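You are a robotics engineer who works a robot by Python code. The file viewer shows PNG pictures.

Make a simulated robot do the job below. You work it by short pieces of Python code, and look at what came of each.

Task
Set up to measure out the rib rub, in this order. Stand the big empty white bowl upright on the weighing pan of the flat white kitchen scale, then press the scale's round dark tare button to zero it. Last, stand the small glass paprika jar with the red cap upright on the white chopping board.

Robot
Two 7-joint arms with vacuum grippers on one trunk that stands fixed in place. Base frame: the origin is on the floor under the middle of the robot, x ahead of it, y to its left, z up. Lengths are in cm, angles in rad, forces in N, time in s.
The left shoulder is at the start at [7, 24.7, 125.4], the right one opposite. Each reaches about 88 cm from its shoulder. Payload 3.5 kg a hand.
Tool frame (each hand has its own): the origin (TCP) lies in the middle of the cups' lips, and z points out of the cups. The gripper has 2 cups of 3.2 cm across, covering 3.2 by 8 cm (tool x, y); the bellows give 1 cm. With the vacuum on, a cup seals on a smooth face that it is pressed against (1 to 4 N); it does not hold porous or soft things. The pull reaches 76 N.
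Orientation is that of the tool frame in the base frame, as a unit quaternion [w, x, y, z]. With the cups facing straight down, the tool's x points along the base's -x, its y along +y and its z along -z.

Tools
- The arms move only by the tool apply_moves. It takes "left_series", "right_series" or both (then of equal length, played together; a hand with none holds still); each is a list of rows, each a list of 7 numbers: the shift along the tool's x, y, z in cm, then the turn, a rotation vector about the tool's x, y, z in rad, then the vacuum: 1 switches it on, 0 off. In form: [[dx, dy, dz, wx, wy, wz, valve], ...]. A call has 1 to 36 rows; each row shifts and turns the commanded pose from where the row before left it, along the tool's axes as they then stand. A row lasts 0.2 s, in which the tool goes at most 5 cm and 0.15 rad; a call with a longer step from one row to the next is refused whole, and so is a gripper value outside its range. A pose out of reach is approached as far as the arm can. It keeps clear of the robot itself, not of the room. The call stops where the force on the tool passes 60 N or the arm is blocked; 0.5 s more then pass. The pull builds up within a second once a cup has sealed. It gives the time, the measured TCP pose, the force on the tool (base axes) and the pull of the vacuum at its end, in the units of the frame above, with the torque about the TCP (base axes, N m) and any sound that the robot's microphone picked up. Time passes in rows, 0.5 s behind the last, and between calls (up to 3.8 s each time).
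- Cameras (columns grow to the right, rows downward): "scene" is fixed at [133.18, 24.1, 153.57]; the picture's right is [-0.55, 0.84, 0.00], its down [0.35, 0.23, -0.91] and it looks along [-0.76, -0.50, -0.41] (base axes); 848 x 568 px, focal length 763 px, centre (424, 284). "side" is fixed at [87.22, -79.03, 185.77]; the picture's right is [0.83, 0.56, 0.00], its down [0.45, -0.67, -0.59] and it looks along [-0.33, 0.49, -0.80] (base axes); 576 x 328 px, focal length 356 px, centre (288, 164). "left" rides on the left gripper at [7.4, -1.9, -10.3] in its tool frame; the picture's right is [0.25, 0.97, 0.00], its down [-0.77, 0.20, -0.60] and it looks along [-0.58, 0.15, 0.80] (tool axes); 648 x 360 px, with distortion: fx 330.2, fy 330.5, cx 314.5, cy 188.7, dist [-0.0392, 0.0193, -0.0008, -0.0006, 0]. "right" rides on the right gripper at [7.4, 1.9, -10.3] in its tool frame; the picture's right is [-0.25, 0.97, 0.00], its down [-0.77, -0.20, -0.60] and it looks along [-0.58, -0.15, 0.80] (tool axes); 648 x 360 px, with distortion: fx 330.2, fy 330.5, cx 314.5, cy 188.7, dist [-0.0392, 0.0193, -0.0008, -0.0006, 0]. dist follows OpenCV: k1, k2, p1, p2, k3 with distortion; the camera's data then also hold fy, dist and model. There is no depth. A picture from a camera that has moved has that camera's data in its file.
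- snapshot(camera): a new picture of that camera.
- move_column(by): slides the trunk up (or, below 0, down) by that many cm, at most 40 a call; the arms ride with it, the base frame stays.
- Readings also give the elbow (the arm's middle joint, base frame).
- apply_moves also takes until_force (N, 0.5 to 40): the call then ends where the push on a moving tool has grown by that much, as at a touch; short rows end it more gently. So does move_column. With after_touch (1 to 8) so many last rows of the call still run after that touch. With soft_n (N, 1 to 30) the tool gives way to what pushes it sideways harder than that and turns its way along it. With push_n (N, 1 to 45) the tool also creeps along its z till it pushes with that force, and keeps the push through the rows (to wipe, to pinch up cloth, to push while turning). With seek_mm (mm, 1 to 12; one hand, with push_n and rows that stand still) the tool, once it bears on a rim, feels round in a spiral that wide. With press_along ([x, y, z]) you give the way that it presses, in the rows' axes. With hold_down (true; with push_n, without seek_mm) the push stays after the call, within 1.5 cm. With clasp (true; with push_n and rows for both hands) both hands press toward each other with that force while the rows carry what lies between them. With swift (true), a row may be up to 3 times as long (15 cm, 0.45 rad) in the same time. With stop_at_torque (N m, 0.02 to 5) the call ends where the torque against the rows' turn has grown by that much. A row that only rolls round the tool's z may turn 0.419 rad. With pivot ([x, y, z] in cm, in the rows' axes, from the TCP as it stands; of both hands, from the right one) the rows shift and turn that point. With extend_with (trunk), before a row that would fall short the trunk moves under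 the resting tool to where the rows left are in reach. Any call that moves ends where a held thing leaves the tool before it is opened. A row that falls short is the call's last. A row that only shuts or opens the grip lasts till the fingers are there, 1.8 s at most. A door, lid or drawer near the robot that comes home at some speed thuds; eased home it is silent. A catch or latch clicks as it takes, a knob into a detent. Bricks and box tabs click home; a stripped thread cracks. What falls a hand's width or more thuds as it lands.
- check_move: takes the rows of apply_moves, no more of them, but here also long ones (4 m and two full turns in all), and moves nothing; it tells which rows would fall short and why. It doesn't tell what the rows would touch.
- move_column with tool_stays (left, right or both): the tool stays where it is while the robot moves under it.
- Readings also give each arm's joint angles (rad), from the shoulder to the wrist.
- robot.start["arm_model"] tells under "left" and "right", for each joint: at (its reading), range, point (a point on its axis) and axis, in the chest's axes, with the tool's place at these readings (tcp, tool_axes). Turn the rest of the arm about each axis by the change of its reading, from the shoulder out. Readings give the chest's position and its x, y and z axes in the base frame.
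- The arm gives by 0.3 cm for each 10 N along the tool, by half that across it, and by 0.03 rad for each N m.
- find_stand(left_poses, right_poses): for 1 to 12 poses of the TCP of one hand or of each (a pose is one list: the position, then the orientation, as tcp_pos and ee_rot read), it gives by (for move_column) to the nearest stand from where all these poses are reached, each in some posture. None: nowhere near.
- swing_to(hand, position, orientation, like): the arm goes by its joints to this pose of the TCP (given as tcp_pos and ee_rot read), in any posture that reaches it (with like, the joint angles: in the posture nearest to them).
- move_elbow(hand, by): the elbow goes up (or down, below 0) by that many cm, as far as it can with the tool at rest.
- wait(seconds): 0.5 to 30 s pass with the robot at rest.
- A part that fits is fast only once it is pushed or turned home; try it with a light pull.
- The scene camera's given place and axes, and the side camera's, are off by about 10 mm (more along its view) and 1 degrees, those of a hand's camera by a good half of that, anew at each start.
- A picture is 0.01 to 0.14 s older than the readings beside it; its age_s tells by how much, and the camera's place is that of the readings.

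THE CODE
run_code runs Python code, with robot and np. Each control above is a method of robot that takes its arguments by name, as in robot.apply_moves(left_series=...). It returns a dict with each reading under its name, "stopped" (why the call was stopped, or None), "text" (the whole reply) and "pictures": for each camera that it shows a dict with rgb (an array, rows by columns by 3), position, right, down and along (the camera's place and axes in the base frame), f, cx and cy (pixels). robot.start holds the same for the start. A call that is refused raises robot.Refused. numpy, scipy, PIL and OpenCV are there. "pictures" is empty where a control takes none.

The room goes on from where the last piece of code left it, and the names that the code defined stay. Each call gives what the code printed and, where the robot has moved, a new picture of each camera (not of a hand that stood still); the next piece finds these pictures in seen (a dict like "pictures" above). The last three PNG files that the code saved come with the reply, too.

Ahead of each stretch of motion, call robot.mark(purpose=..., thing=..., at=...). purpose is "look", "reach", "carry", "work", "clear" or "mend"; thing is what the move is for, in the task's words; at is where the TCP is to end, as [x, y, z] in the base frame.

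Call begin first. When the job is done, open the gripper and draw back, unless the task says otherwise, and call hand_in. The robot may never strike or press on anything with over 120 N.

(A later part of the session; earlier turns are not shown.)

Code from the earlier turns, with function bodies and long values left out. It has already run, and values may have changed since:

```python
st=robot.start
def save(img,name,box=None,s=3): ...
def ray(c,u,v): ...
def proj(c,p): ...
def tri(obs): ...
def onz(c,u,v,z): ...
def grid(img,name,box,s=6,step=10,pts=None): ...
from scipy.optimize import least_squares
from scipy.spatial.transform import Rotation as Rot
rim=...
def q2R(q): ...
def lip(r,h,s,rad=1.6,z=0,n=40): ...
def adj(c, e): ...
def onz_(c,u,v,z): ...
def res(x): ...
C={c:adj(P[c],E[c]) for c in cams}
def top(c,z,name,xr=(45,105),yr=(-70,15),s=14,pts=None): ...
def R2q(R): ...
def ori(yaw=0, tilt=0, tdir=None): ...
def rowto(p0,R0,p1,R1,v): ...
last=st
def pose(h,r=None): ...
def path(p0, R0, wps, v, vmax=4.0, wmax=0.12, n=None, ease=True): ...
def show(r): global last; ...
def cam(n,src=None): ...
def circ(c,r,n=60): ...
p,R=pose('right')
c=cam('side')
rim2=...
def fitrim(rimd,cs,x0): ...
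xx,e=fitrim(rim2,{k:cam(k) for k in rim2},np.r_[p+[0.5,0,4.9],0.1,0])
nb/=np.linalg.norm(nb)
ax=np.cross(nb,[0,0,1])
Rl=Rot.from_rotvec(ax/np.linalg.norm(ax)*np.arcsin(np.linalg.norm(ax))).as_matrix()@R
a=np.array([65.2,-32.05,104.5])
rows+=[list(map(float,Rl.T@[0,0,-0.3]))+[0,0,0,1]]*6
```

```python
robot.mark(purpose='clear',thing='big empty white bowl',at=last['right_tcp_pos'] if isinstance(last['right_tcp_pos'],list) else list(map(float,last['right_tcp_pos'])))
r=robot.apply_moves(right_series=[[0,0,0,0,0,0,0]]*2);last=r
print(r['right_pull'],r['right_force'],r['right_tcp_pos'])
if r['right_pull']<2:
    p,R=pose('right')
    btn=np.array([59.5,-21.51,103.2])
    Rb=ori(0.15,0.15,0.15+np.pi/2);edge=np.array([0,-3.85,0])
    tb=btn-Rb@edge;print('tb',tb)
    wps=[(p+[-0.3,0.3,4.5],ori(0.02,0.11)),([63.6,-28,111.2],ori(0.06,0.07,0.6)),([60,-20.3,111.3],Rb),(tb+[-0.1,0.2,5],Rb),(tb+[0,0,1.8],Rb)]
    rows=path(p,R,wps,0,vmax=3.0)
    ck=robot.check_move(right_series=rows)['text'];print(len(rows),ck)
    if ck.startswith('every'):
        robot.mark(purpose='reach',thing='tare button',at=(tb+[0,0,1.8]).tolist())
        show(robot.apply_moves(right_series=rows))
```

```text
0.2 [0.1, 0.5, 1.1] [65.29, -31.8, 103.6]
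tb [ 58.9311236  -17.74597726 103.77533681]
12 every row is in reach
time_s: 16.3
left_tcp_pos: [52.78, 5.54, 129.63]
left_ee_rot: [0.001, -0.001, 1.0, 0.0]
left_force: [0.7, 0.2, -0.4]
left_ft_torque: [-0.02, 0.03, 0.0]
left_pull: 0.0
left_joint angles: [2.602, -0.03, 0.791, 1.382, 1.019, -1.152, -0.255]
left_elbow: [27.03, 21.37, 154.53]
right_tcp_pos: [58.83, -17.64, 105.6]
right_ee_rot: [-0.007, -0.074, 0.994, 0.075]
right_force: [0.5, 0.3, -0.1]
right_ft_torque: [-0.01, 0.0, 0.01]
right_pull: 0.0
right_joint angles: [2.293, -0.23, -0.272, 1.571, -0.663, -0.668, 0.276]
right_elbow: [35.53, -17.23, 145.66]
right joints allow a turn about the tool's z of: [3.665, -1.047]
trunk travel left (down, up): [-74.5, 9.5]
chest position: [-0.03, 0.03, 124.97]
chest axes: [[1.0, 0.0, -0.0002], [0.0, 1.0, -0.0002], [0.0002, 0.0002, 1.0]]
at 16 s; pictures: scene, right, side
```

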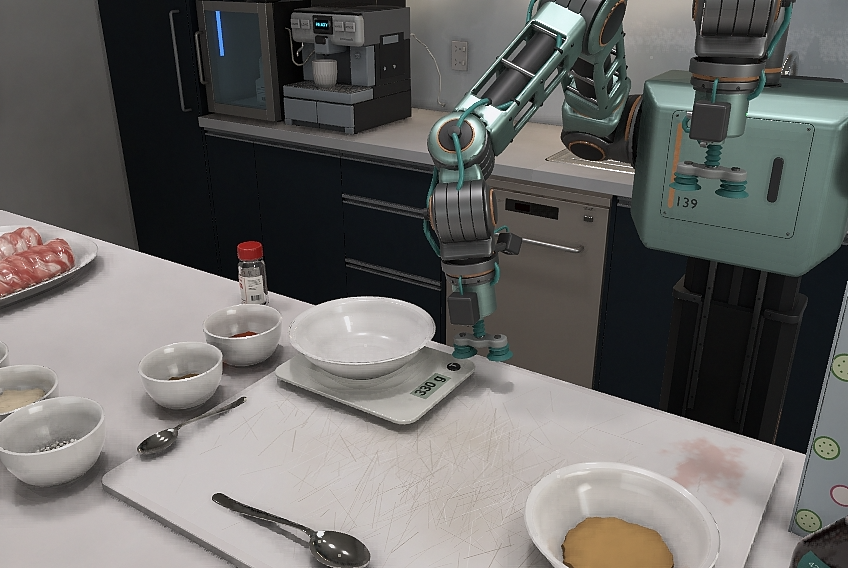

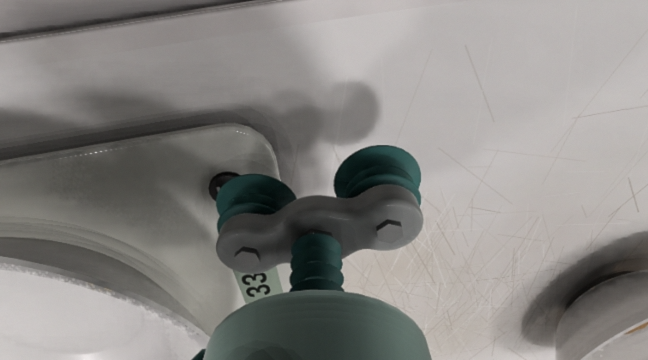

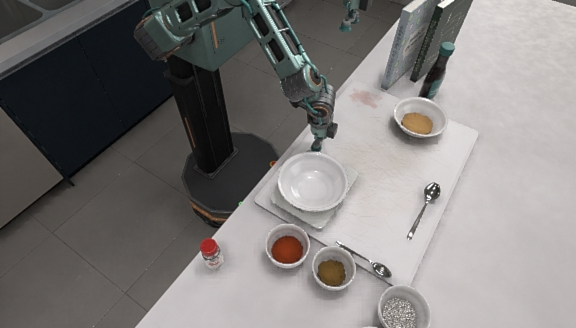

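```python
p,R=pose('right');print('edge',p+R@edge)
c=cam('right');grid(c['rgb'],'a.png',(180,110,320,230),8,pts=np.vstack([proj(c,circ([59.5,-21.51,103.0],0.9,24)),proj(c,btn)]))
c=cam('scene');grid(c['rgb'],'b.png',(400,325,530,410),8,pts=np.vstack([proj(c,lip(last,'right',s)) for s in(-2.4,2.4)]))
```

```text
edge [ 59.39279682 -21.40445266 105.02150551]
at 16 s; pictures: a.png, b.png
```

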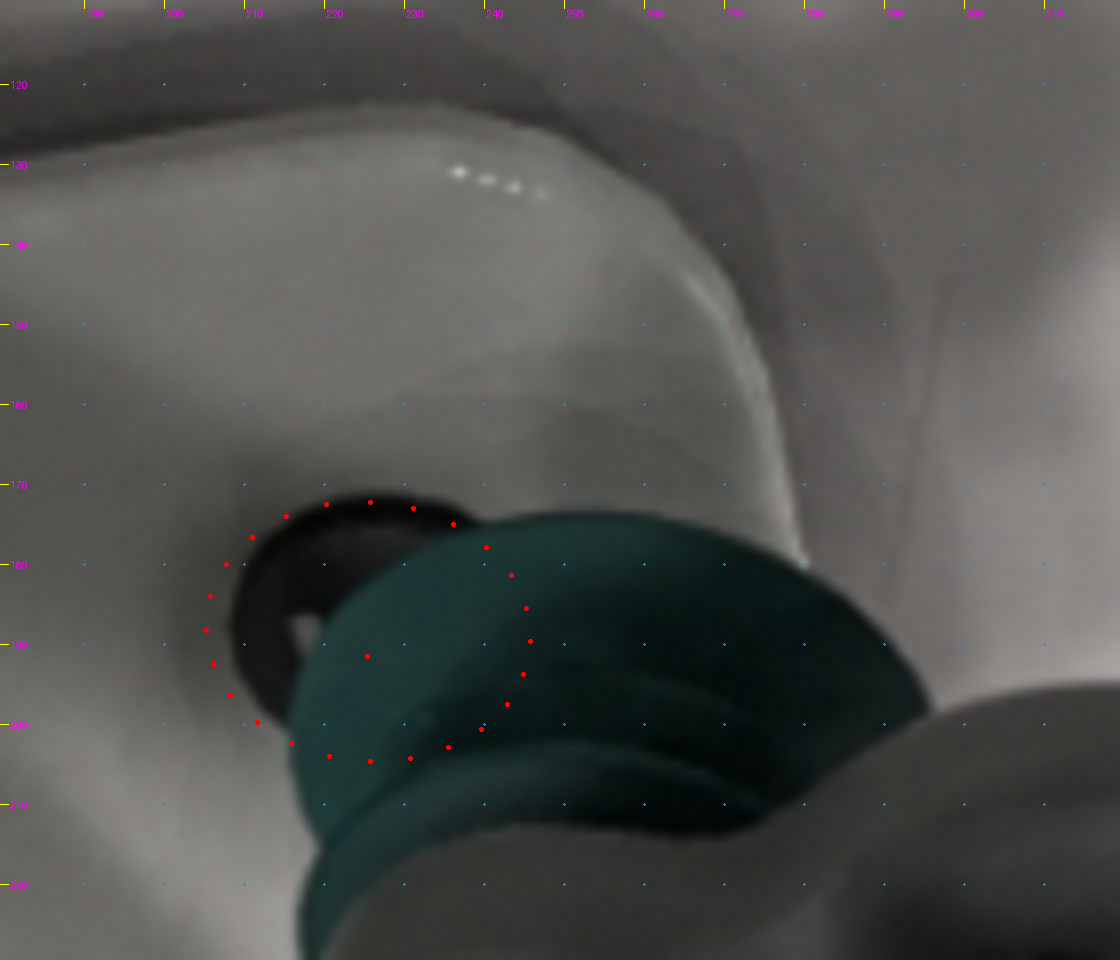

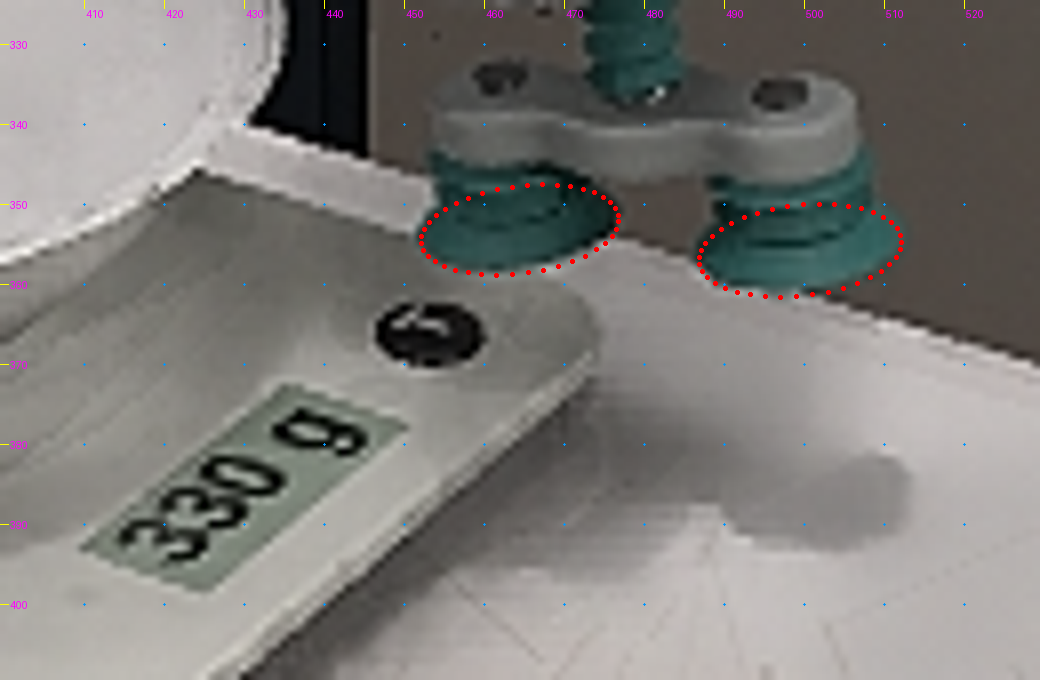

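```python
def wrow(R,d,v=0): return list(map(float,R.T@np.array(d,float)))+[0,0,0,v]
rows=[wrow(R,[0.03,-0.03,-0.5])]*3+[wrow(R,[0,0,-0.2])]*9+[wrow(R,[0,0,1.0]),wrow(R,[0,0,1.5])]
robot.mark(purpose='work',thing='tare button',at=tb.tolist())
show(robot.apply_moves(right_series=rows,until_force=6,after_touch=2))
```

```text
time_s: 20.2
left_tcp_pos: [52.77, 5.53, 129.63]
left_ee_rot: [0.001, -0.001, 1.0, 0.0]
left_force: [-0.4, 0.2, -0.6]
left_ft_torque: [0.0, -0.01, 0.0]
left_pull: 0.0
left_joint angles: [2.602, -0.03, 0.791, 1.382, 1.019, -1.152, -0.255]
left_elbow: [27.03, 21.37, 154.53]
right_tcp_pos: [58.89, -17.7, 104.97]
right_ee_rot: [-0.007, -0.074, 0.994, 0.075]
right_force: [0.0, 0.7, -0.5]
right_ft_torque: [0.0, -0.01, 0.0]
right_pull: 0.1
right_joint angles: [2.276, -0.227, -0.269, 1.566, -0.651, -0.658, 0.267]
right_elbow: [35.83, -17.51, 145.26]
right joints allow a turn about the tool's z of: [3.665, -1.047]
trunk travel left (down, up): [-74.5, 9.5]
chest position: [-0.04, 0.01, 124.97]
chest axes: [[1.0, 0.0, 0.0], [0.0, 1.0, 0.0], [0.0, 0.0, 1.0]]
at 20 s; pictures: scene, right, side
```

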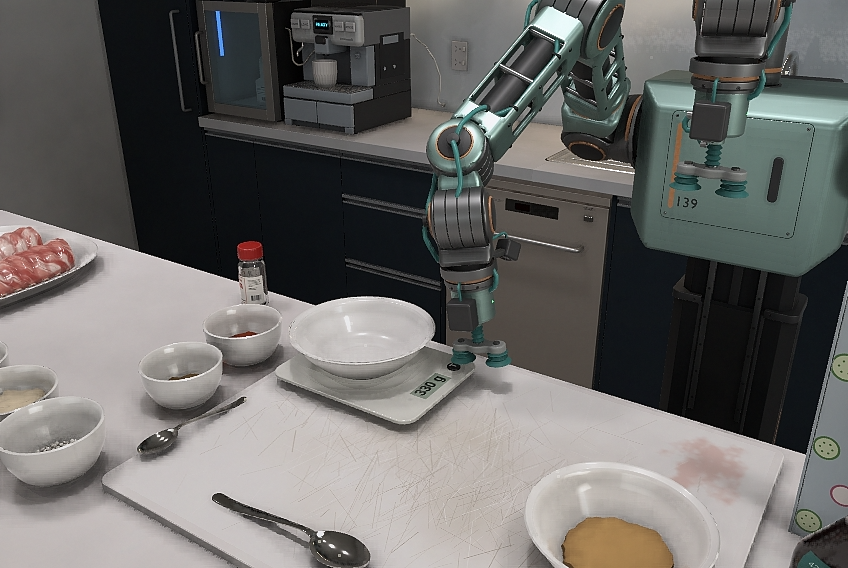

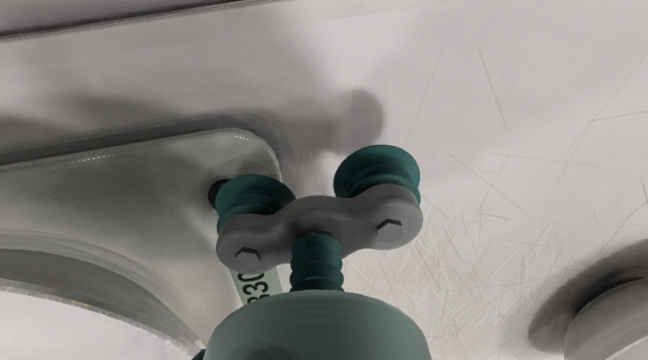

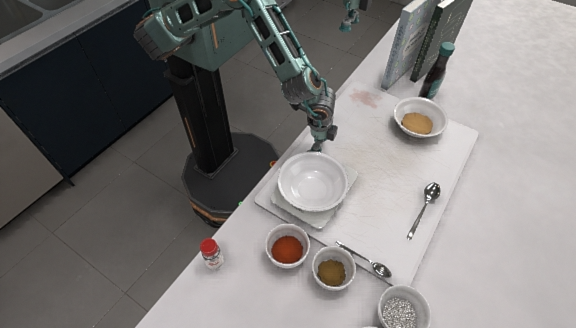

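```python
print(last['stopped'])
r=robot.wait(seconds=1.0);last=r;print(r['right_force'],r['right_tcp_pos'])
s=robot.snapshot(camera='scene')['pictures'];s2=robot.snapshot(camera='right')['pictures']
c=cam('scene',s);grid(c['rgb'],'b.png',(400,325,530,410),8,pts=np.vstack([proj(c,lip(last,'right',s_)) for s_ in(-2.4,2.4)]))
c=cam('right',s2);grid(c['rgb'],'a.png',(180,110,320,320),5,pts=np.vstack([proj(c,circ([59.5,-21.51,103.0],0.9,24)),proj(c,btn)]))
```

```text
None
[-1.0, 0.1, -0.6] [58.91, -17.71, 104.95]
at 21 s; pictures: scene, side, b.png, a.png
```

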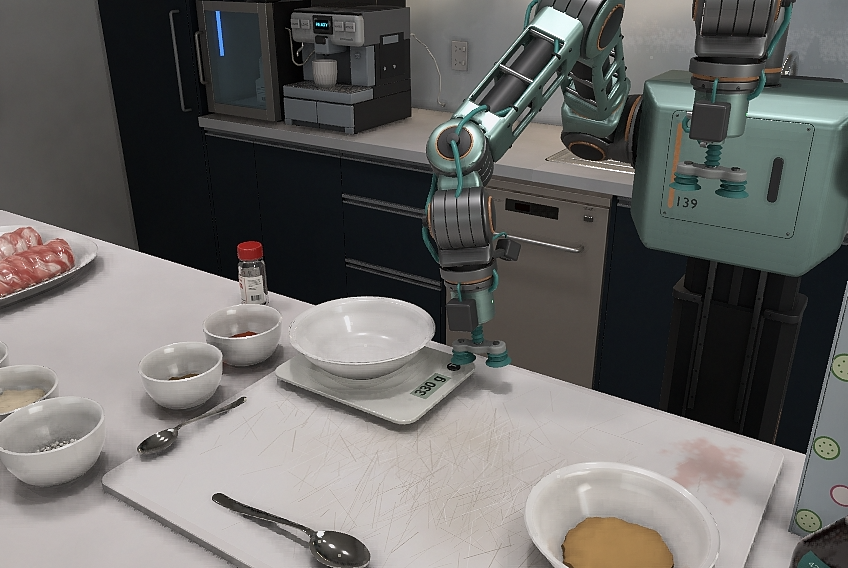

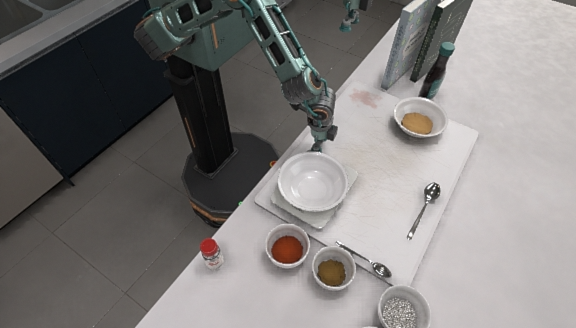

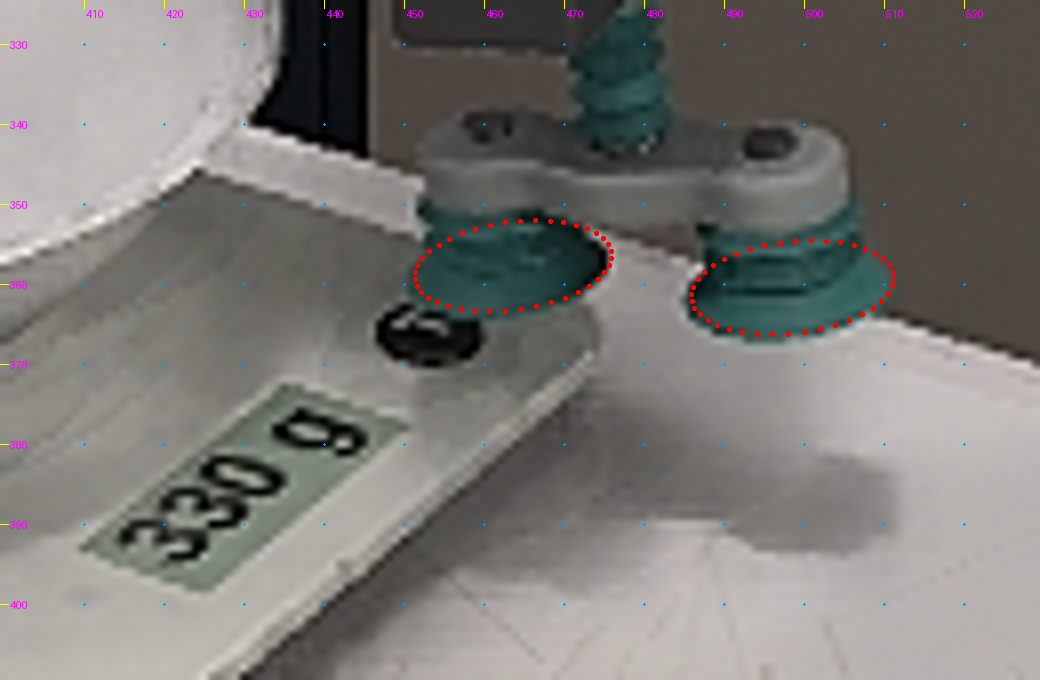

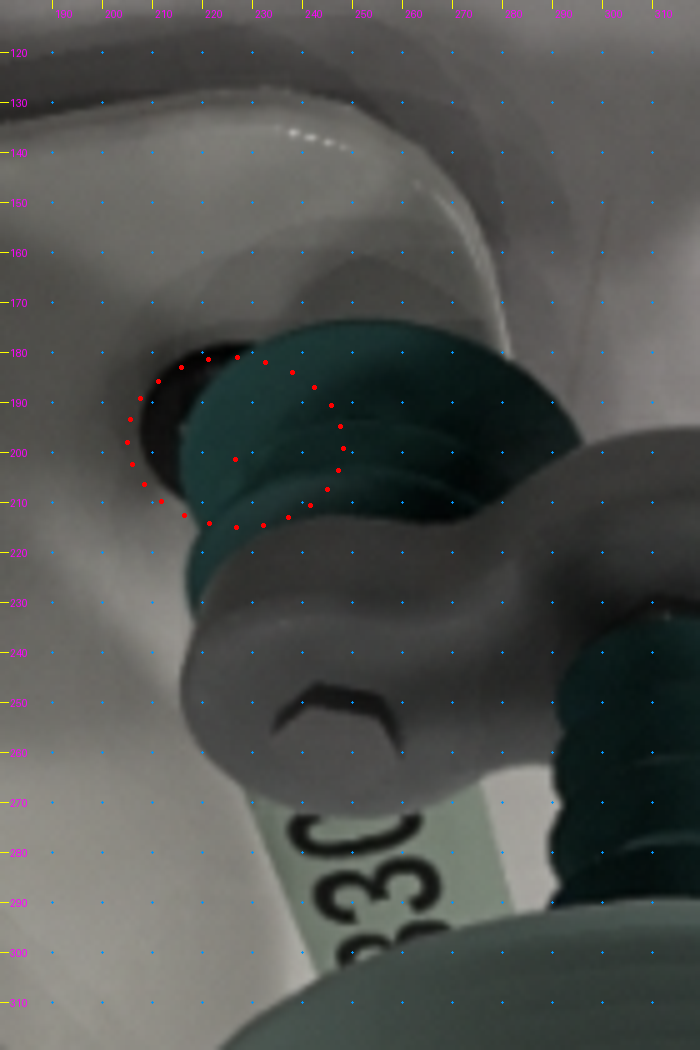

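```python
bc=np.array([65.15,-32.1,108.4])
c=cam('scene',s);grid(c['rgb'],'a.png',(275,240,535,400),5,pts=proj(c,circ(bc,9.44)))
c=cam('side');grid(c['rgb'],'b.png',(260,90,370,235),7,pts=proj(c,circ(bc,9.44)))
```

```text
at 21 s; pictures: a.png, b.png
```

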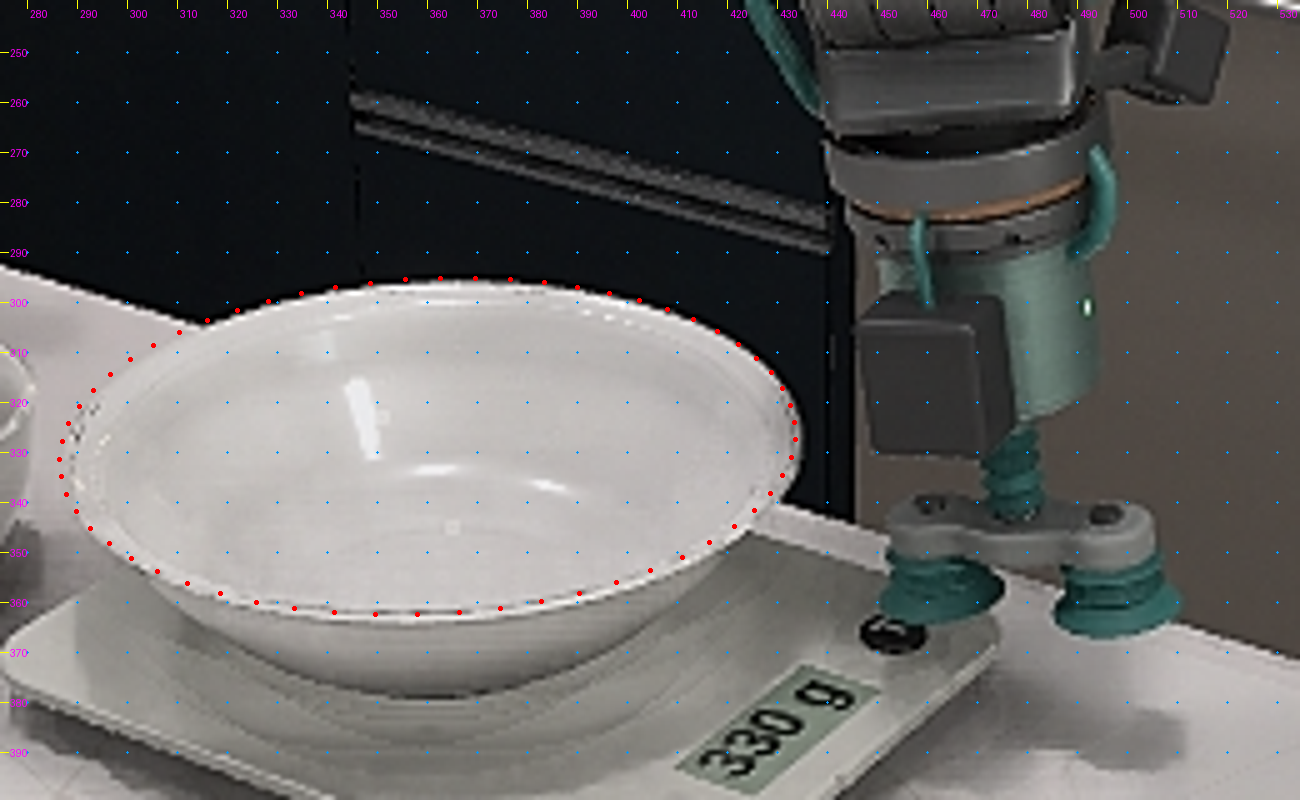

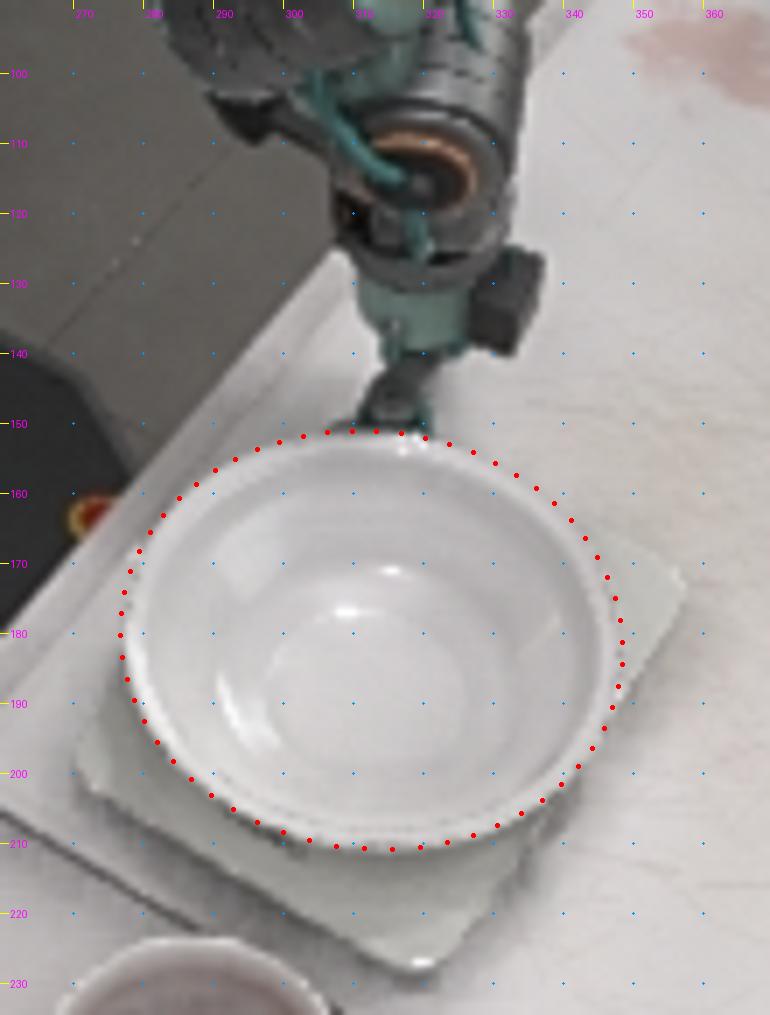

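```python
p,R=pose('right')
btn=np.array([59.42,-21.45,103.2])
Rb=ori(0.15,0.04,0.15+np.pi/2);cup=np.array([0,-2.4,0])
tb=btn-Rb@cup;print(tb)
rows=path(p,R,[(tb+[0,0,0.7],Rb)],0,n=3,ease=False)+[wrow(Rb,[0,0,-0.35])]*3+[wrow(Rb,[0,0,-0.2])]*9
robot.mark(purpose='mend',thing='tare button',at=(tb-[0,0,1]).tolist())
r1=robot.apply_moves(right_series=rows,until_force=8);show(r1)
p,R=pose('right')
robot.mark(purpose='clear',thing='tare button',at=[float(p[0]),float(p[1]),105.5])
dz=105.5-p[2]
show(robot.apply_moves(right_series=[wrow(R,[0,0.1,dz*k]) for k in(0.3,0.4,0.3)]))
c=cam('scene',r1['pictures']);grid(c['rgb'],'b.png',(400,300,530,410),8,pts=np.vstack([proj(c,lip(r1,'right',s_)) for s_ in(-2.4,2.4)]))
c=cam('right',r1['pictures']);grid(c['rgb'],'a.png',(160,110,460,340),4)
```

```text
[ 59.06163537 -19.0788476  103.2959744 ]
time_s: 24.5
left_tcp_pos: [52.74, 5.56, 129.63]
left_ee_rot: [0.001, -0.001, 1.0, 0.0]
left_force: [0.5, 0.4, 0.3]
left_ft_torque: [0.0, -0.04, -0.03]
left_pull: 0.0
left_joint angles: [2.602, -0.031, 0.789, 1.381, 1.019, -1.154, -0.257]
left_elbow: [27.13, 21.05, 154.28]
right_tcp_pos: [59.1, -19.0, 102.07]
right_ee_rot: [0.0, -0.074, 0.997, 0.017]
right_force: [-0.8, 1.5, 5.1]
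right_ft_torque: [-0.07, 0.0, 0.0]
right_pull: 0.0
right_joint angles: [2.246, -0.25, -0.227, 1.588, -0.461, -0.627, 0.185]
right_elbow: [36.13, -16.64, 144.08]
right joints allow a turn about the tool's z of: [3.665, -0.698]
trunk travel left (down, up): [-74.5, 9.5]
chest position: [0.01, 0.16, 124.8]
chest axes: [[1.0, 0.0, 0.0002], [0.0, 1.0, -0.0004], [-0.0002, 0.0004, 1.0]]
stopped in row 14 (right hand): the force on the tool changed by as much as was asked; the commanded pose now lies on the row's line, as far along as the tool got
time_s: 25.6
left_tcp_pos: [52.76, 5.55, 129.64]
left_ee_rot: [0.001, -0.001, 1.0, 0.0]
left_force: [-0.6, 0.2, 0.5]
left_ft_torque: [0.02, 0.01, 0.0]
left_pull: 0.0
left_joint angles: [2.606, -0.033, 0.787, 1.379, 1.021, -1.157, -0.258]
left_elbow: [26.75, 21.4, 154.31]
right_tcp_pos: [58.85, -18.8, 105.35]
right_ee_rot: [-0.001, -0.074, 0.997, 0.019]
right_force: [-0.3, 0.2, 0.3]
right_ft_torque: [-0.01, 0.04, -0.01]
right_pull: 0.1
right_joint angles: [2.325, -0.215, -0.168, 1.602, -0.405, -0.696, 0.159]
right_elbow: [34.45, -17.58, 146.55]
right joints allow a turn about the tool's z of: [3.665, -0.873]
trunk travel left (down, up): [-74.5, 9.5]
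chest position: [-0.04, -0.05, 124.71]
chest axes: [[1.0, -0.0001, -0.0001], [0.0001, 1.0, -0.0002], [0.0001, 0.0002, 1.0]]
at 26 s; pictures: scene, right, side, b.png, a.png
```

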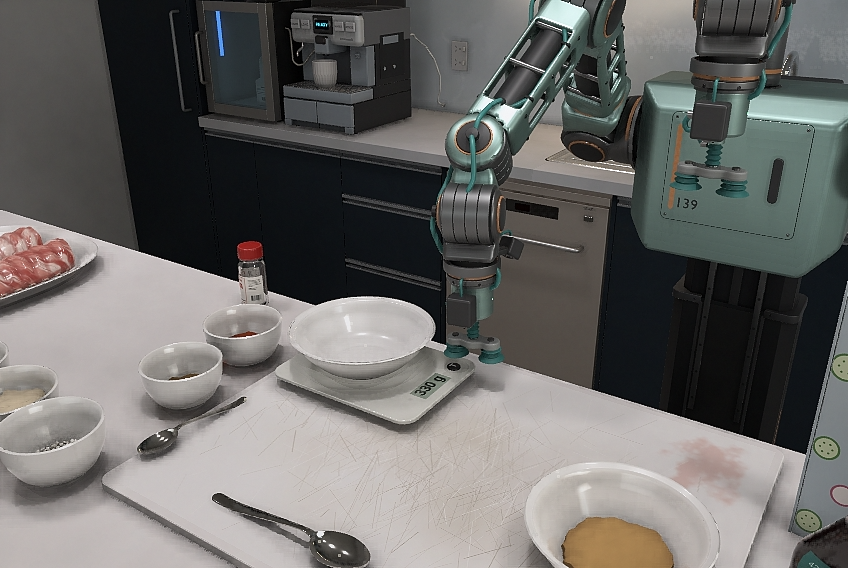

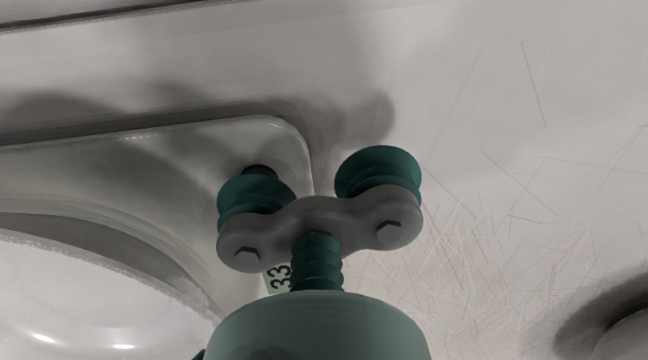

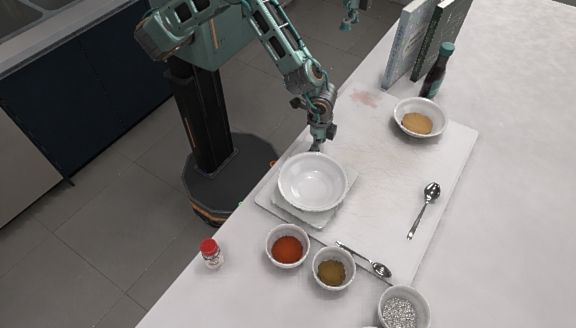

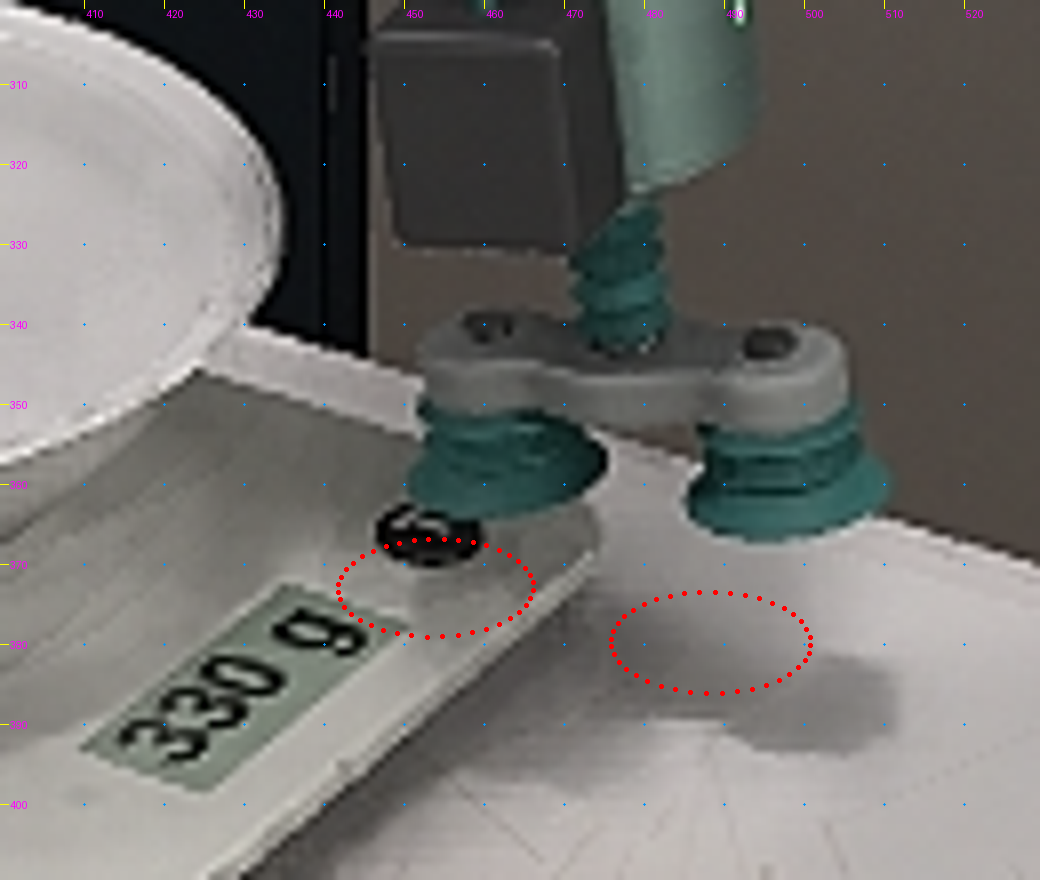

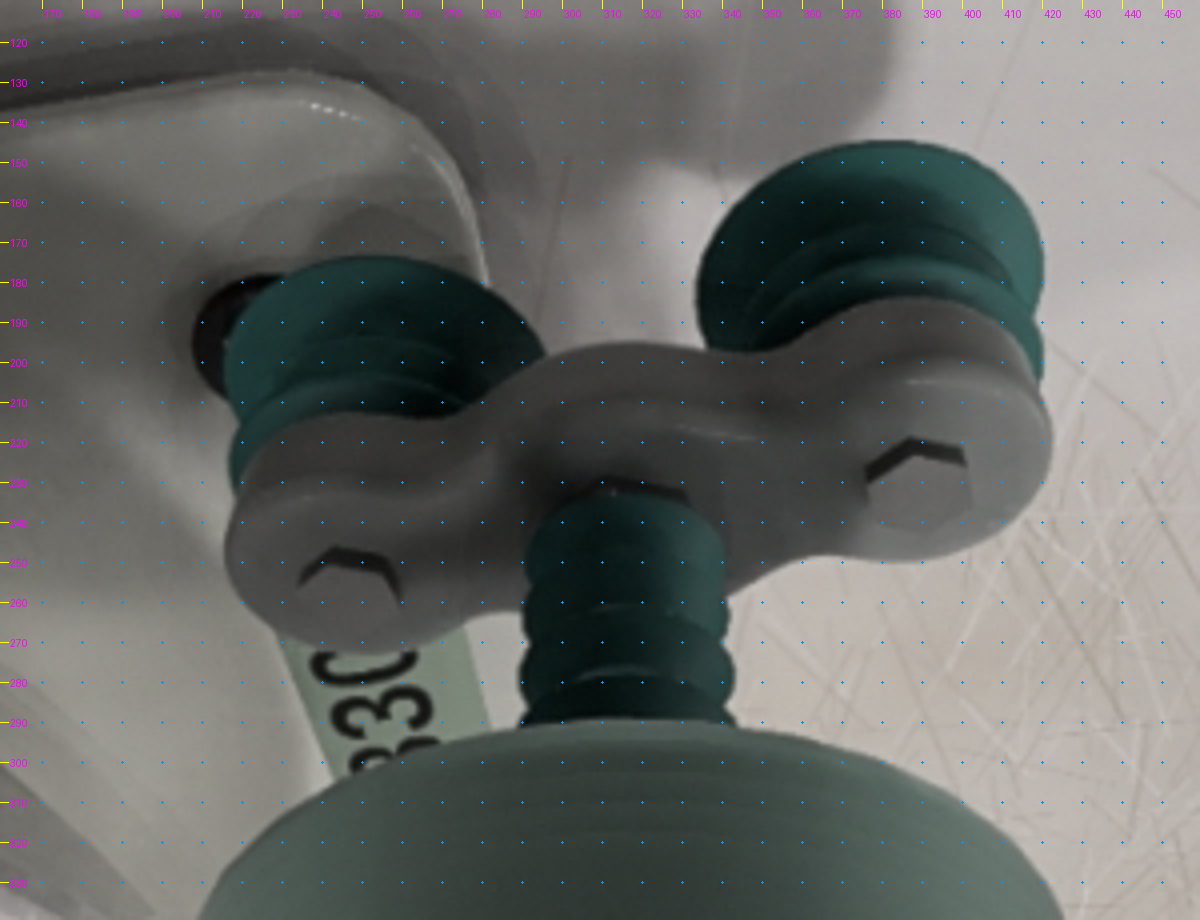

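```python
def gripper_pts():
    pts={}
    t=np.linspace(0,2*np.pi,36,endpoint=False)
    pts['body']=np.array([[2.6*np.cos(a),2.6*np.sin(a),-z] for a in t for z in np.arange(5,10,0.5)])
    pts['flange']=np.array([[3.7*np.cos(a),3.7*np.sin(a),-z] for a in t for z in np.arange(9.5,14,0.5)])
    pts['tube']=np.array([[x,-y,-z] for x in(-.4,.4) for y in(2.6,3.3,3.9) for z in np.arange(5.3,7.6,0.55)])
    pts['box']=np.array([[-x,y,-z] for x in np.arange(2.4,5.5,0.6) for y in(-1.7,1.7) for z in np.arange(5,9.1,0.8)])
    pts['bar']=np.array([[1.6*np.cos(a),s+1.6*np.sin(a),-z] for a in t for s in(-2.4,2.4) for z in(0,1.2,2.4)])
    return pts
G=gripper_pts()
pl,Rl_=pose('left',st)
c=C['scene'];grid(c['rgb'],'a.png',(660,40,780,205),7,pts=np.vstack([proj(c,pl+G[k]@Rl_.T) for k in('tube','box')]+[proj(c,pl+G['body'][::10]@Rl_.T)]))
p,R=pose('right')
c=cam('side');grid(c['rgb'],'b.png',(290,100,350,160),16,pts=np.vstack([proj(c,p+G[k]@R.T) for k in('tube',)]))
grid(seen['right']['rgb'],'c.png',(200,110,330,220),8)
```

```text
at 26 s; pictures: a.png, b.png, c.png
```

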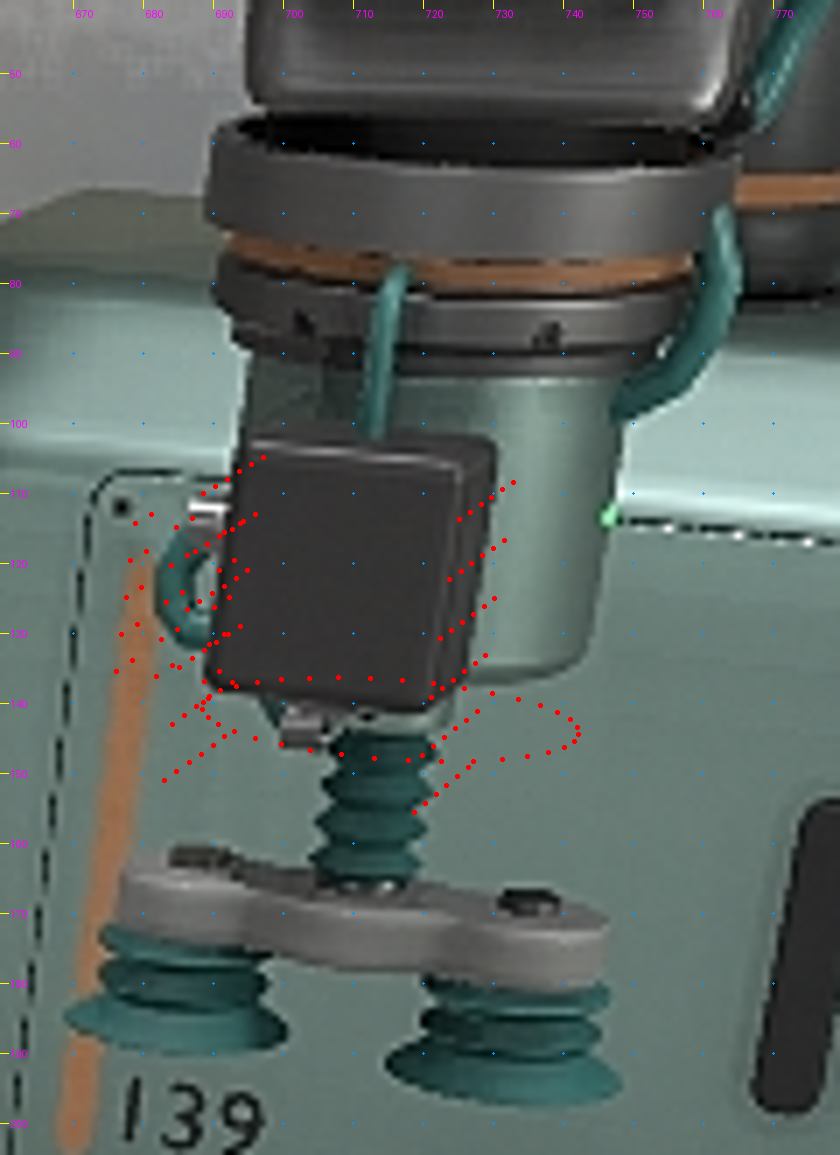

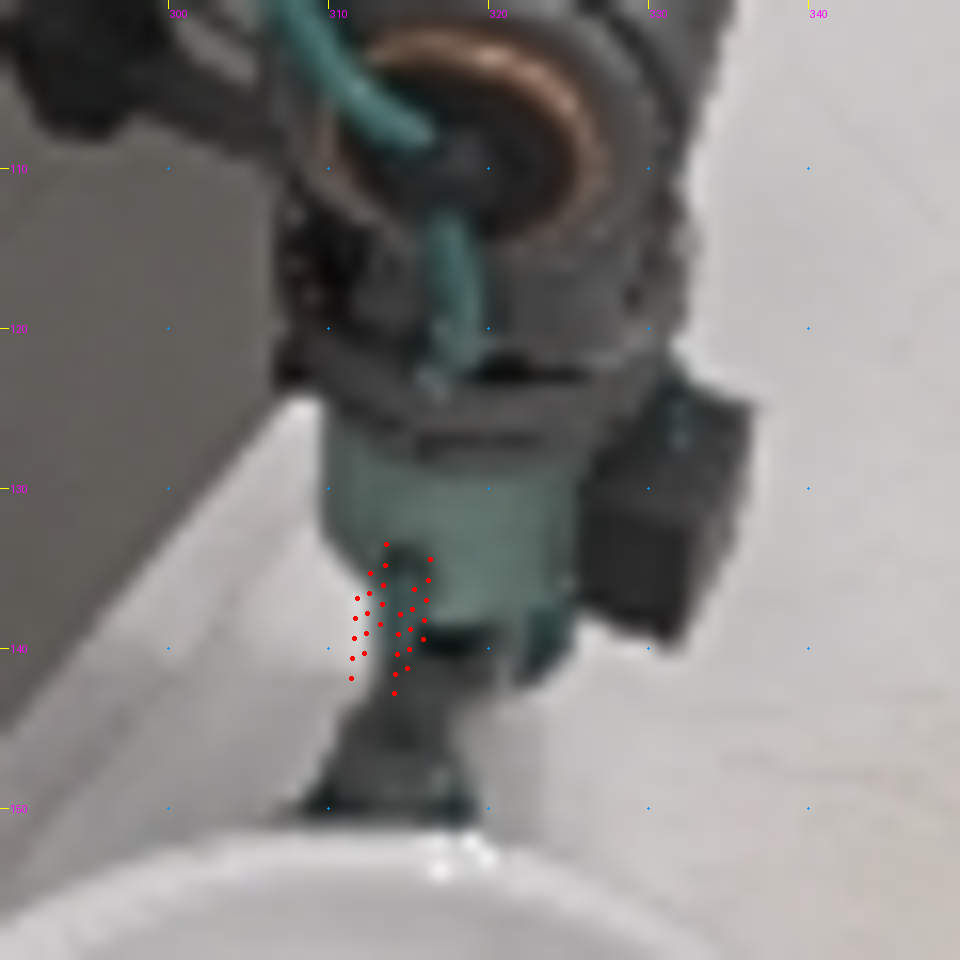

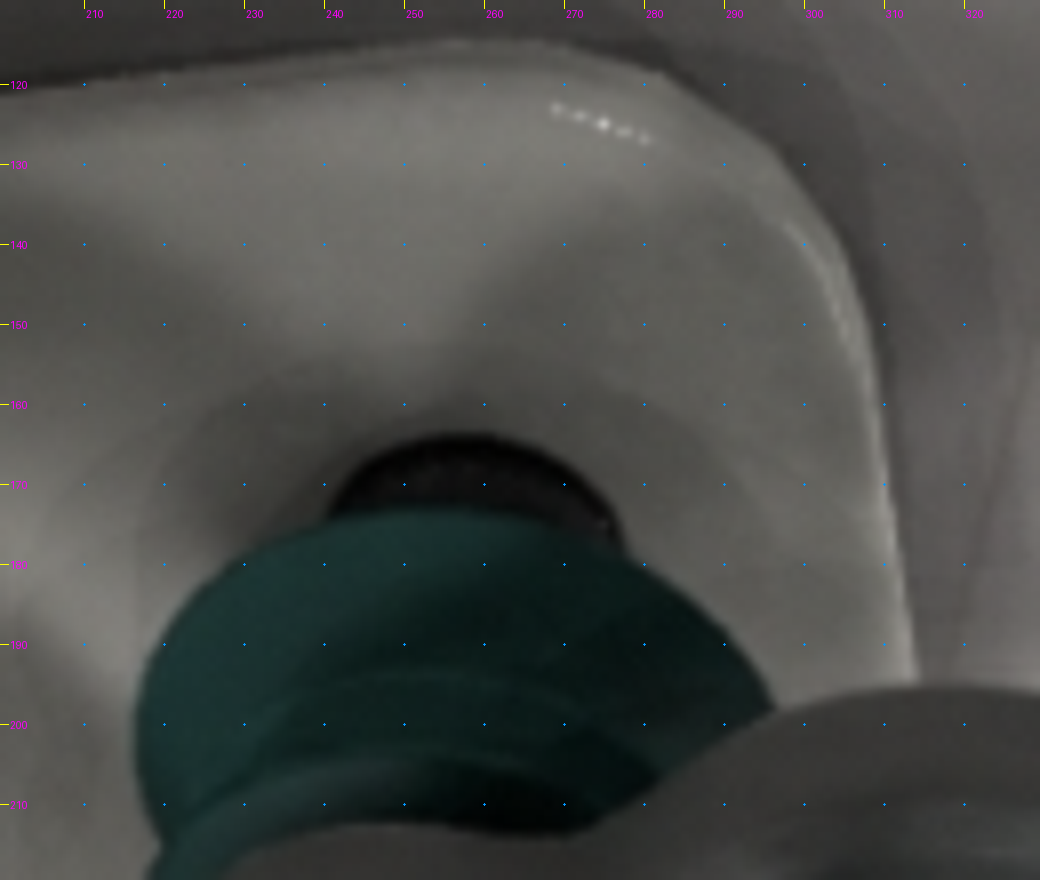

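```python
t=np.linspace(0,2*np.pi,36,endpoint=False)
G['body']=np.array([[2.6*np.cos(a),2.6*np.sin(a),-z] for a in t for z in np.arange(5.8,10.5,0.5)])
G['tube']=np.array([[x,-y,-z] for x in(-.4,.4) for y in(2.6,3.1,3.6) for z in np.arange(5.3,8.3,0.5)])
G['box']=np.array([[-x,y,-z] for x in np.arange(2.4,5.5,0.6) for y in(-1.7,0,1.7) for z in np.arange(6.1,10.3,0.8)])
G['cam']=np.array([[7.4+x,1.9+y,-10.3+z] for x in(-2,2) for y in(-2.3,2.3) for z in(-2.5,1.5)])
bc=np.array([65.15,-31.9,108.4])
prof=np.array([(4.3,103),(6.5,104),(8,106),(8.8,107.6),(9.44,108.1),(9.44,108.45),(8.8,108.45)])
prof=np.vstack([np.linspace(prof[i],prof[i+1],10) for i in range(len(prof)-1)])
def clear(p,R):
    o={}
    for k,g_ in G.items():
        w=p+g_@R.T;rz=np.stack([np.hypot(w[:,0]-bc[0],w[:,1]-bc[1]),w[:,2]],1)
        o[k]=round(float(np.min(np.linalg.norm(rz[:,None]-prof[None],axis=2))),1)
    return o
def cfg(yaw,lean,roll): return ori(yaw,lean)@Rot.from_rotvec([-roll,0,0]).as_matrix()
def simul(R,F,k):
    # head turns about the TCP under force F along the tool, at the lowest lip point
    w=np.zeros(3);a=np.linspace(0,2*np.pi,720)
    ring=np.stack([1.6*np.cos(a),-2.4+1.6*np.sin(a),0*a],1)
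    for _ in range(300):
        H=R@Rot.from_rotvec(w).as_matrix();q=ring[np.argmin((ring@H.T)[:,2])]
        w=0.95*w+0.05*np.clip(np.cross(q,[0,0,-F])/k,-0.4,0.4)
    return q.round(2),w.round(2),round(float(np.arccos(-H[2,2])),2)
for yaw in(-0.3,0,0.15,0.3):
  for lean,roll in((0.5,0.0),(0.5,0.15),(0.6,0.15),(0.6,0.25)):
    R_=cfg(yaw,lean,roll);q0=simul(R_,0,100)[0];q1=simul(R_,6,36);q2=simul(R_,6,160)
    q=(q1[0]+q2[0])/2;p_=btn-R_@q+R_[:,2]*2.0
    print(yaw,lean,roll,(R_@[0,-1,0]).round(2),q0,q1,q2,clear(p_,R_))
```

```text
-0.3 0.5 0.0 [-0.3  -0.96 -0.  ] [ 1.6 -2.4  0. ] (array([ 1.27, -1.42,  0.  ]), array([0.24, 0.21, 0.  ]), 0.37) (array([ 1.58, -2.14,  0.  ]), array([0.08, 0.06, 0.  ]), 0.45) {'body': 1.7, 'flange': 3.5, 'tube': 1.6, 'box': 1.2, 'bar': 1.7, 'cam': 8.7}
-0.3 0.5 0.15 [-0.22 -0.97 -0.13] [ 1.54 -2.83  0.  ] (array([ 1.43, -1.69,  0.  ]), array([0.28, 0.24, 0.  ]), 0.29) (array([ 1.59, -2.57,  0.  ]), array([0.1 , 0.06, 0.  ]), 0.44) {'body': 1.5, 'flange': 3.0, 'tube': 1.4, 'box': 1.1, 'bar': 1.9, 'cam': 8.3}
-0.3 0.6 0.15 [-0.21 -0.97 -0.12] [ 1.56 -2.75  0.  ] (array([ 1.48, -1.8 ,  0.  ]), array([0.3 , 0.25, 0.  ]), 0.38) (array([ 1.59, -2.54,  0.  ]), array([0.1 , 0.06, 0.  ]), 0.54) {'body': 1.8, 'flange': 3.3, 'tube': 1.8, 'box': 1.5, 'bar': 1.8, 'cam': 8.8}
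-0.3 0.6 0.25 [-0.15 -0.97 -0.2 ] [ 1.5  -2.95  0.  ] (array([ 1.55, -2.  ,  0.  ]), array([0.33, 0.26, 0.  ]), 0.36) (array([ 1.56, -2.76,  0.  ]), array([0.1 , 0.06, 0.  ]), 0.56) {'body': 1.7, 'flange': 3.0, 'tube': 1.6, 'box': 1.4, 'bar': 1.9, 'cam': 8.5}
0 0.5 0.0 [ 0. -1.  0.] [ 1.6 -2.4  0. ] (array([ 1.27, -1.42,  0.  ]), array([0.24, 0.21, 0.  ]), 0.37) (array([ 1.58, -2.14,  0.  ]), array([0.08, 0.06, 0.  ]), 0.45) {'body': 1.8, 'flange': 3.0, 'tube': 1.2, 'box': 1.8, 'bar': 1.9, 'cam': 7.8}
0 0.5 0.15 [ 0.07 -0.99 -0.13] [ 1.54 -2.83  0.  ] (array([ 1.43, -1.69,  0.  ]), array([0.28, 0.24, 0.  ]), 0.29) (array([ 1.59, -2.57,  0.  ]), array([0.1 , 0.06, 0.  ]), 0.44) {'body': 1.6, 'flange': 2.4, 'tube': 0.9, 'box': 1.5, 'bar': 2.1, 'cam': 7.3}
0 0.6 0.15 [ 0.08 -0.99 -0.12] [ 1.56 -2.75  0.  ] (array([ 1.48, -1.8 ,  0.  ]), array([0.3 , 0.25, 0.  ]), 0.38) (array([ 1.59, -2.54,  0.  ]), array([0.1 , 0.06, 0.  ]), 0.54) {'body': 1.8, 'flange': 2.6, 'tube': 1.2, 'box': 1.9, 'bar': 2.1, 'cam': 7.7}
0 0.6 0.25 [ 0.14 -0.97 -0.2 ] [ 1.5  -2.95  0.  ] (array([ 1.55, -2.  ,  0.  ]), array([0.33, 0.26, 0.  ]), 0.36) (array([ 1.56, -2.76,  0.  ]), array([0.1 , 0.06, 0.  ]), 0.56) {'body': 1.7, 'flange': 2.2, 'tube': 1.0, 'box': 1.7, 'bar': 2.2, 'cam': 7.4}
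0.15 0.5 0.0 [ 0.15 -0.99 -0.  ] [ 1.6 -2.4  0. ] (array([ 1.27, -1.42,  0.  ]), array([0.24, 0.21, 0.  ]), 0.37) (array([ 1.58, -2.14,  0.  ]), array([0.08, 0.06, 0.  ]), 0.45) {'body': 1.8, 'flange': 2.7, 'tube': 1.0, 'box': 2.1, 'bar': 2.0, 'cam': 7.2}
0.15 0.5 0.15 [ 0.22 -0.97 -0.13] [ 1.54 -2.83  0.  ] (array([ 1.43, -1.69,  0.  ]), array([0.28, 0.24, 0.  ]), 0.29) (array([ 1.59, -2.57,  0.  ]), array([0.1 , 0.06, 0.  ]), 0.44) {'body': 1.6, 'flange': 2.1, 'tube': 0.7, 'box': 1.8, 'bar': 2.3, 'cam': 6.7}
0.15 0.6 0.15 [ 0.23 -0.97 -0.12] [ 1.56 -2.75  0.  ] (array([ 1.48, -1.8 ,  0.  ]), array([0.3 , 0.25, 0.  ]), 0.38) (array([ 1.59, -2.54,  0.  ]), array([0.1 , 0.06, 0.  ]), 0.54) {'body': 1.8, 'flange': 2.2, 'tube': 0.9, 'box': 2.1, 'bar': 2.3, 'cam': 7.1}
0.15 0.6 0.25 [ 0.28 -0.94 -0.2 ] [ 1.5  -2.95  0.  ] (array([ 1.55, -2.  ,  0.  ]), array([0.33, 0.26, 0.  ]), 0.36) (array([ 1.56, -2.76,  0.  ]), array([0.1 , 0.06, 0.  ]), 0.56) {'body': 1.6, 'flange': 1.7, 'tube': 0.7, 'box': 1.9, 'bar': 2.4, 'cam': 6.7}
0.3 0.5 0.0 [ 0.3  -0.96  0.  ] [ 1.6 -2.4  0. ] (array([ 1.27, -1.42,  0.  ]), array([0.24, 0.21, 0.  ]), 0.37) (array([ 1.58, -2.14,  0.  ]), array([0.08, 0.06, 0.  ]), 0.45) {'body': 1.8, 'flange': 2.4, 'tube': 0.9, 'box': 2.4, 'bar': 2.2, 'cam': 6.5}
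0.3 0.5 0.15 [ 0.36 -0.92 -0.13] [ 1.54 -2.83  0.  ] (array([ 1.43, -1.69,  0.  ]), array([0.28, 0.24, 0.  ]), 0.29) (array([ 1.59, -2.57,  0.  ]), array([0.1 , 0.06, 0.  ]), 0.44) {'body': 1.5, 'flange': 1.8, 'tube': 0.5, 'box': 2.1, 'bar': 2.5, 'cam': 6.0}
0.3 0.6 0.15 [ 0.37 -0.92 -0.12] [ 1.56 -2.75  0.  ] (array([ 1.48, -1.8 ,  0.  ]), array([0.3 , 0.25, 0.  ]), 0.38) (array([ 1.59, -2.54,  0.  ]), array([0.1 , 0.06, 0.  ]), 0.54) {'body': 1.7, 'flange': 1.8, 'tube': 0.7, 'box': 2.2, 'bar': 2.4, 'cam': 6.3}
0.3 0.6 0.25 [ 0.42 -0.88 -0.2 ] [ 1.5  -2.95  0.  ] (array([ 1.55, -2.  ,  0.  ]), array([0.33, 0.26, 0.  ]), 0.36) (array([ 1.56, -2.76,  0.  ]), array([0.1 , 0.06, 0.  ]), 0.56) {'body': 1.4, 'flange': 1.3, 'tube': 0.4, 'box': 2.0, 'bar': 2.6, 'cam': 6.0}
at 26 s; pictures: none, as the robot has not moved
```

```python
p,R=pose('right')
Rb=cfg(-0.15,0.6,0.1);q=np.array([1.5,-2.15,0])
btn=np.array([59.42,-21.45,103.22])
tb=btn-Rb@q;pre=tb-Rb[:,2]*1.3
print(tb,pre,clear(tb+Rb[:,2]*2.2,Rb))
rows=path(p,R,[(pre,Rb)],0)
pp,RR=p.copy(),R.copy()
for r_ in rows:
    pp=pp+RR@np.array(r_[:3]);RR=RR@Rot.from_rotvec(r_[3:6]).as_matrix()
    print(min(clear(pp,RR).values()),round((pp+G['bar']@RR.T)[:,2].min(),2),round((pp+G['cam']@RR.T)[:,2].min(),2))
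ck=robot.check_move(right_series=rows+[[0,0,3.5,0,0,0,0]])['text'];print(ck)
if ck.startswith('every'):
    robot.mark(purpose='mend',thing='tare button',at=pre.tolist())
    show(robot.apply_moves(right_series=rows))
    s={**robot.snapshot(camera='scene')['pictures'],**robot.snapshot(camera='right')['pictures']}
    p,R=pose('right');e=p+R@q;hit=e+R[:,2]*(e[2]-103.22)/-R[2,2];print('edge',e,'hit',hit)
    c=cam('right',s);grid(c['rgb'],'a.png',(190,110,330,220),8,pts=np.vstack([proj(c,circ([59.42,-21.45,103.0],0.85,24)),proj(c,hit),proj(c,e)]))
    c=cam('scene',s);grid(c['rgb'],'b.png',(400,280,550,410),7,pts=np.vstack([proj(c,lip(last,'right',s_)) for s_ in(-2.4,2.4)]))
```

```text
[ 60.84395384 -19.50165625 104.24411527] [ 60.10239239 -19.52083752 105.31169136] {'body': 2.0, 'flange': 3.1, 'tube': 1.6, 'box': 1.7, 'bar': 2.0, 'cam': 8.4}
1.2 105.18 113.8
1.2 105.07 113.0
1.1 104.91 111.98
1.1 104.75 110.91
1.1 104.58 109.78
1.1 104.41 108.61
1.1 104.26 107.62
1.1 104.2 107.2
every row is in reach
time_s: 27.6
left_tcp_pos: [52.78, 5.54, 129.65]
left_ee_rot: [0.001, -0.001, 1.0, 0.0]
left_force: [-0.1, -0.6, -0.7]
left_ft_torque: [-0.03, 0.02, 0.03]
left_pull: 0.0
left_joint angles: [2.604, -0.031, 0.787, 1.381, 1.021, -1.155, -0.258]
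left_elbow: [26.75, 21.4, 154.31]
right_tcp_pos: [60.24, -19.66, 105.34]
right_ee_rot: [0.298, 0.055, 0.953, 0.027]
right_force: [0.3, 0.0, 0.0]
right_ft_torque: [-0.03, 0.04, -0.02]
right_pull: 0.0
right_joint angles: [2.436, -0.159, 0.01, 1.991, -0.047, 0.168, 0.271]
right_elbow: [32.09, -19.01, 149.6]
right joints allow a turn about the tool's z of: [2.967, -0.873]
trunk travel left (down, up): [-74.5, 9.5]
chest position: [-0.01, -0.07, 124.79]
chest axes: [[1.0, 0.0, -0.0001], [0.0, 1.0, -0.0002], [0.0001, 0.0002, 1.0]]
edge [ 58.82463538 -21.61262619 104.31214107] hit [ 59.58350836 -21.58779552 103.22      ]
at 28 s; pictures: scene, right, side, a.png, b.png
```

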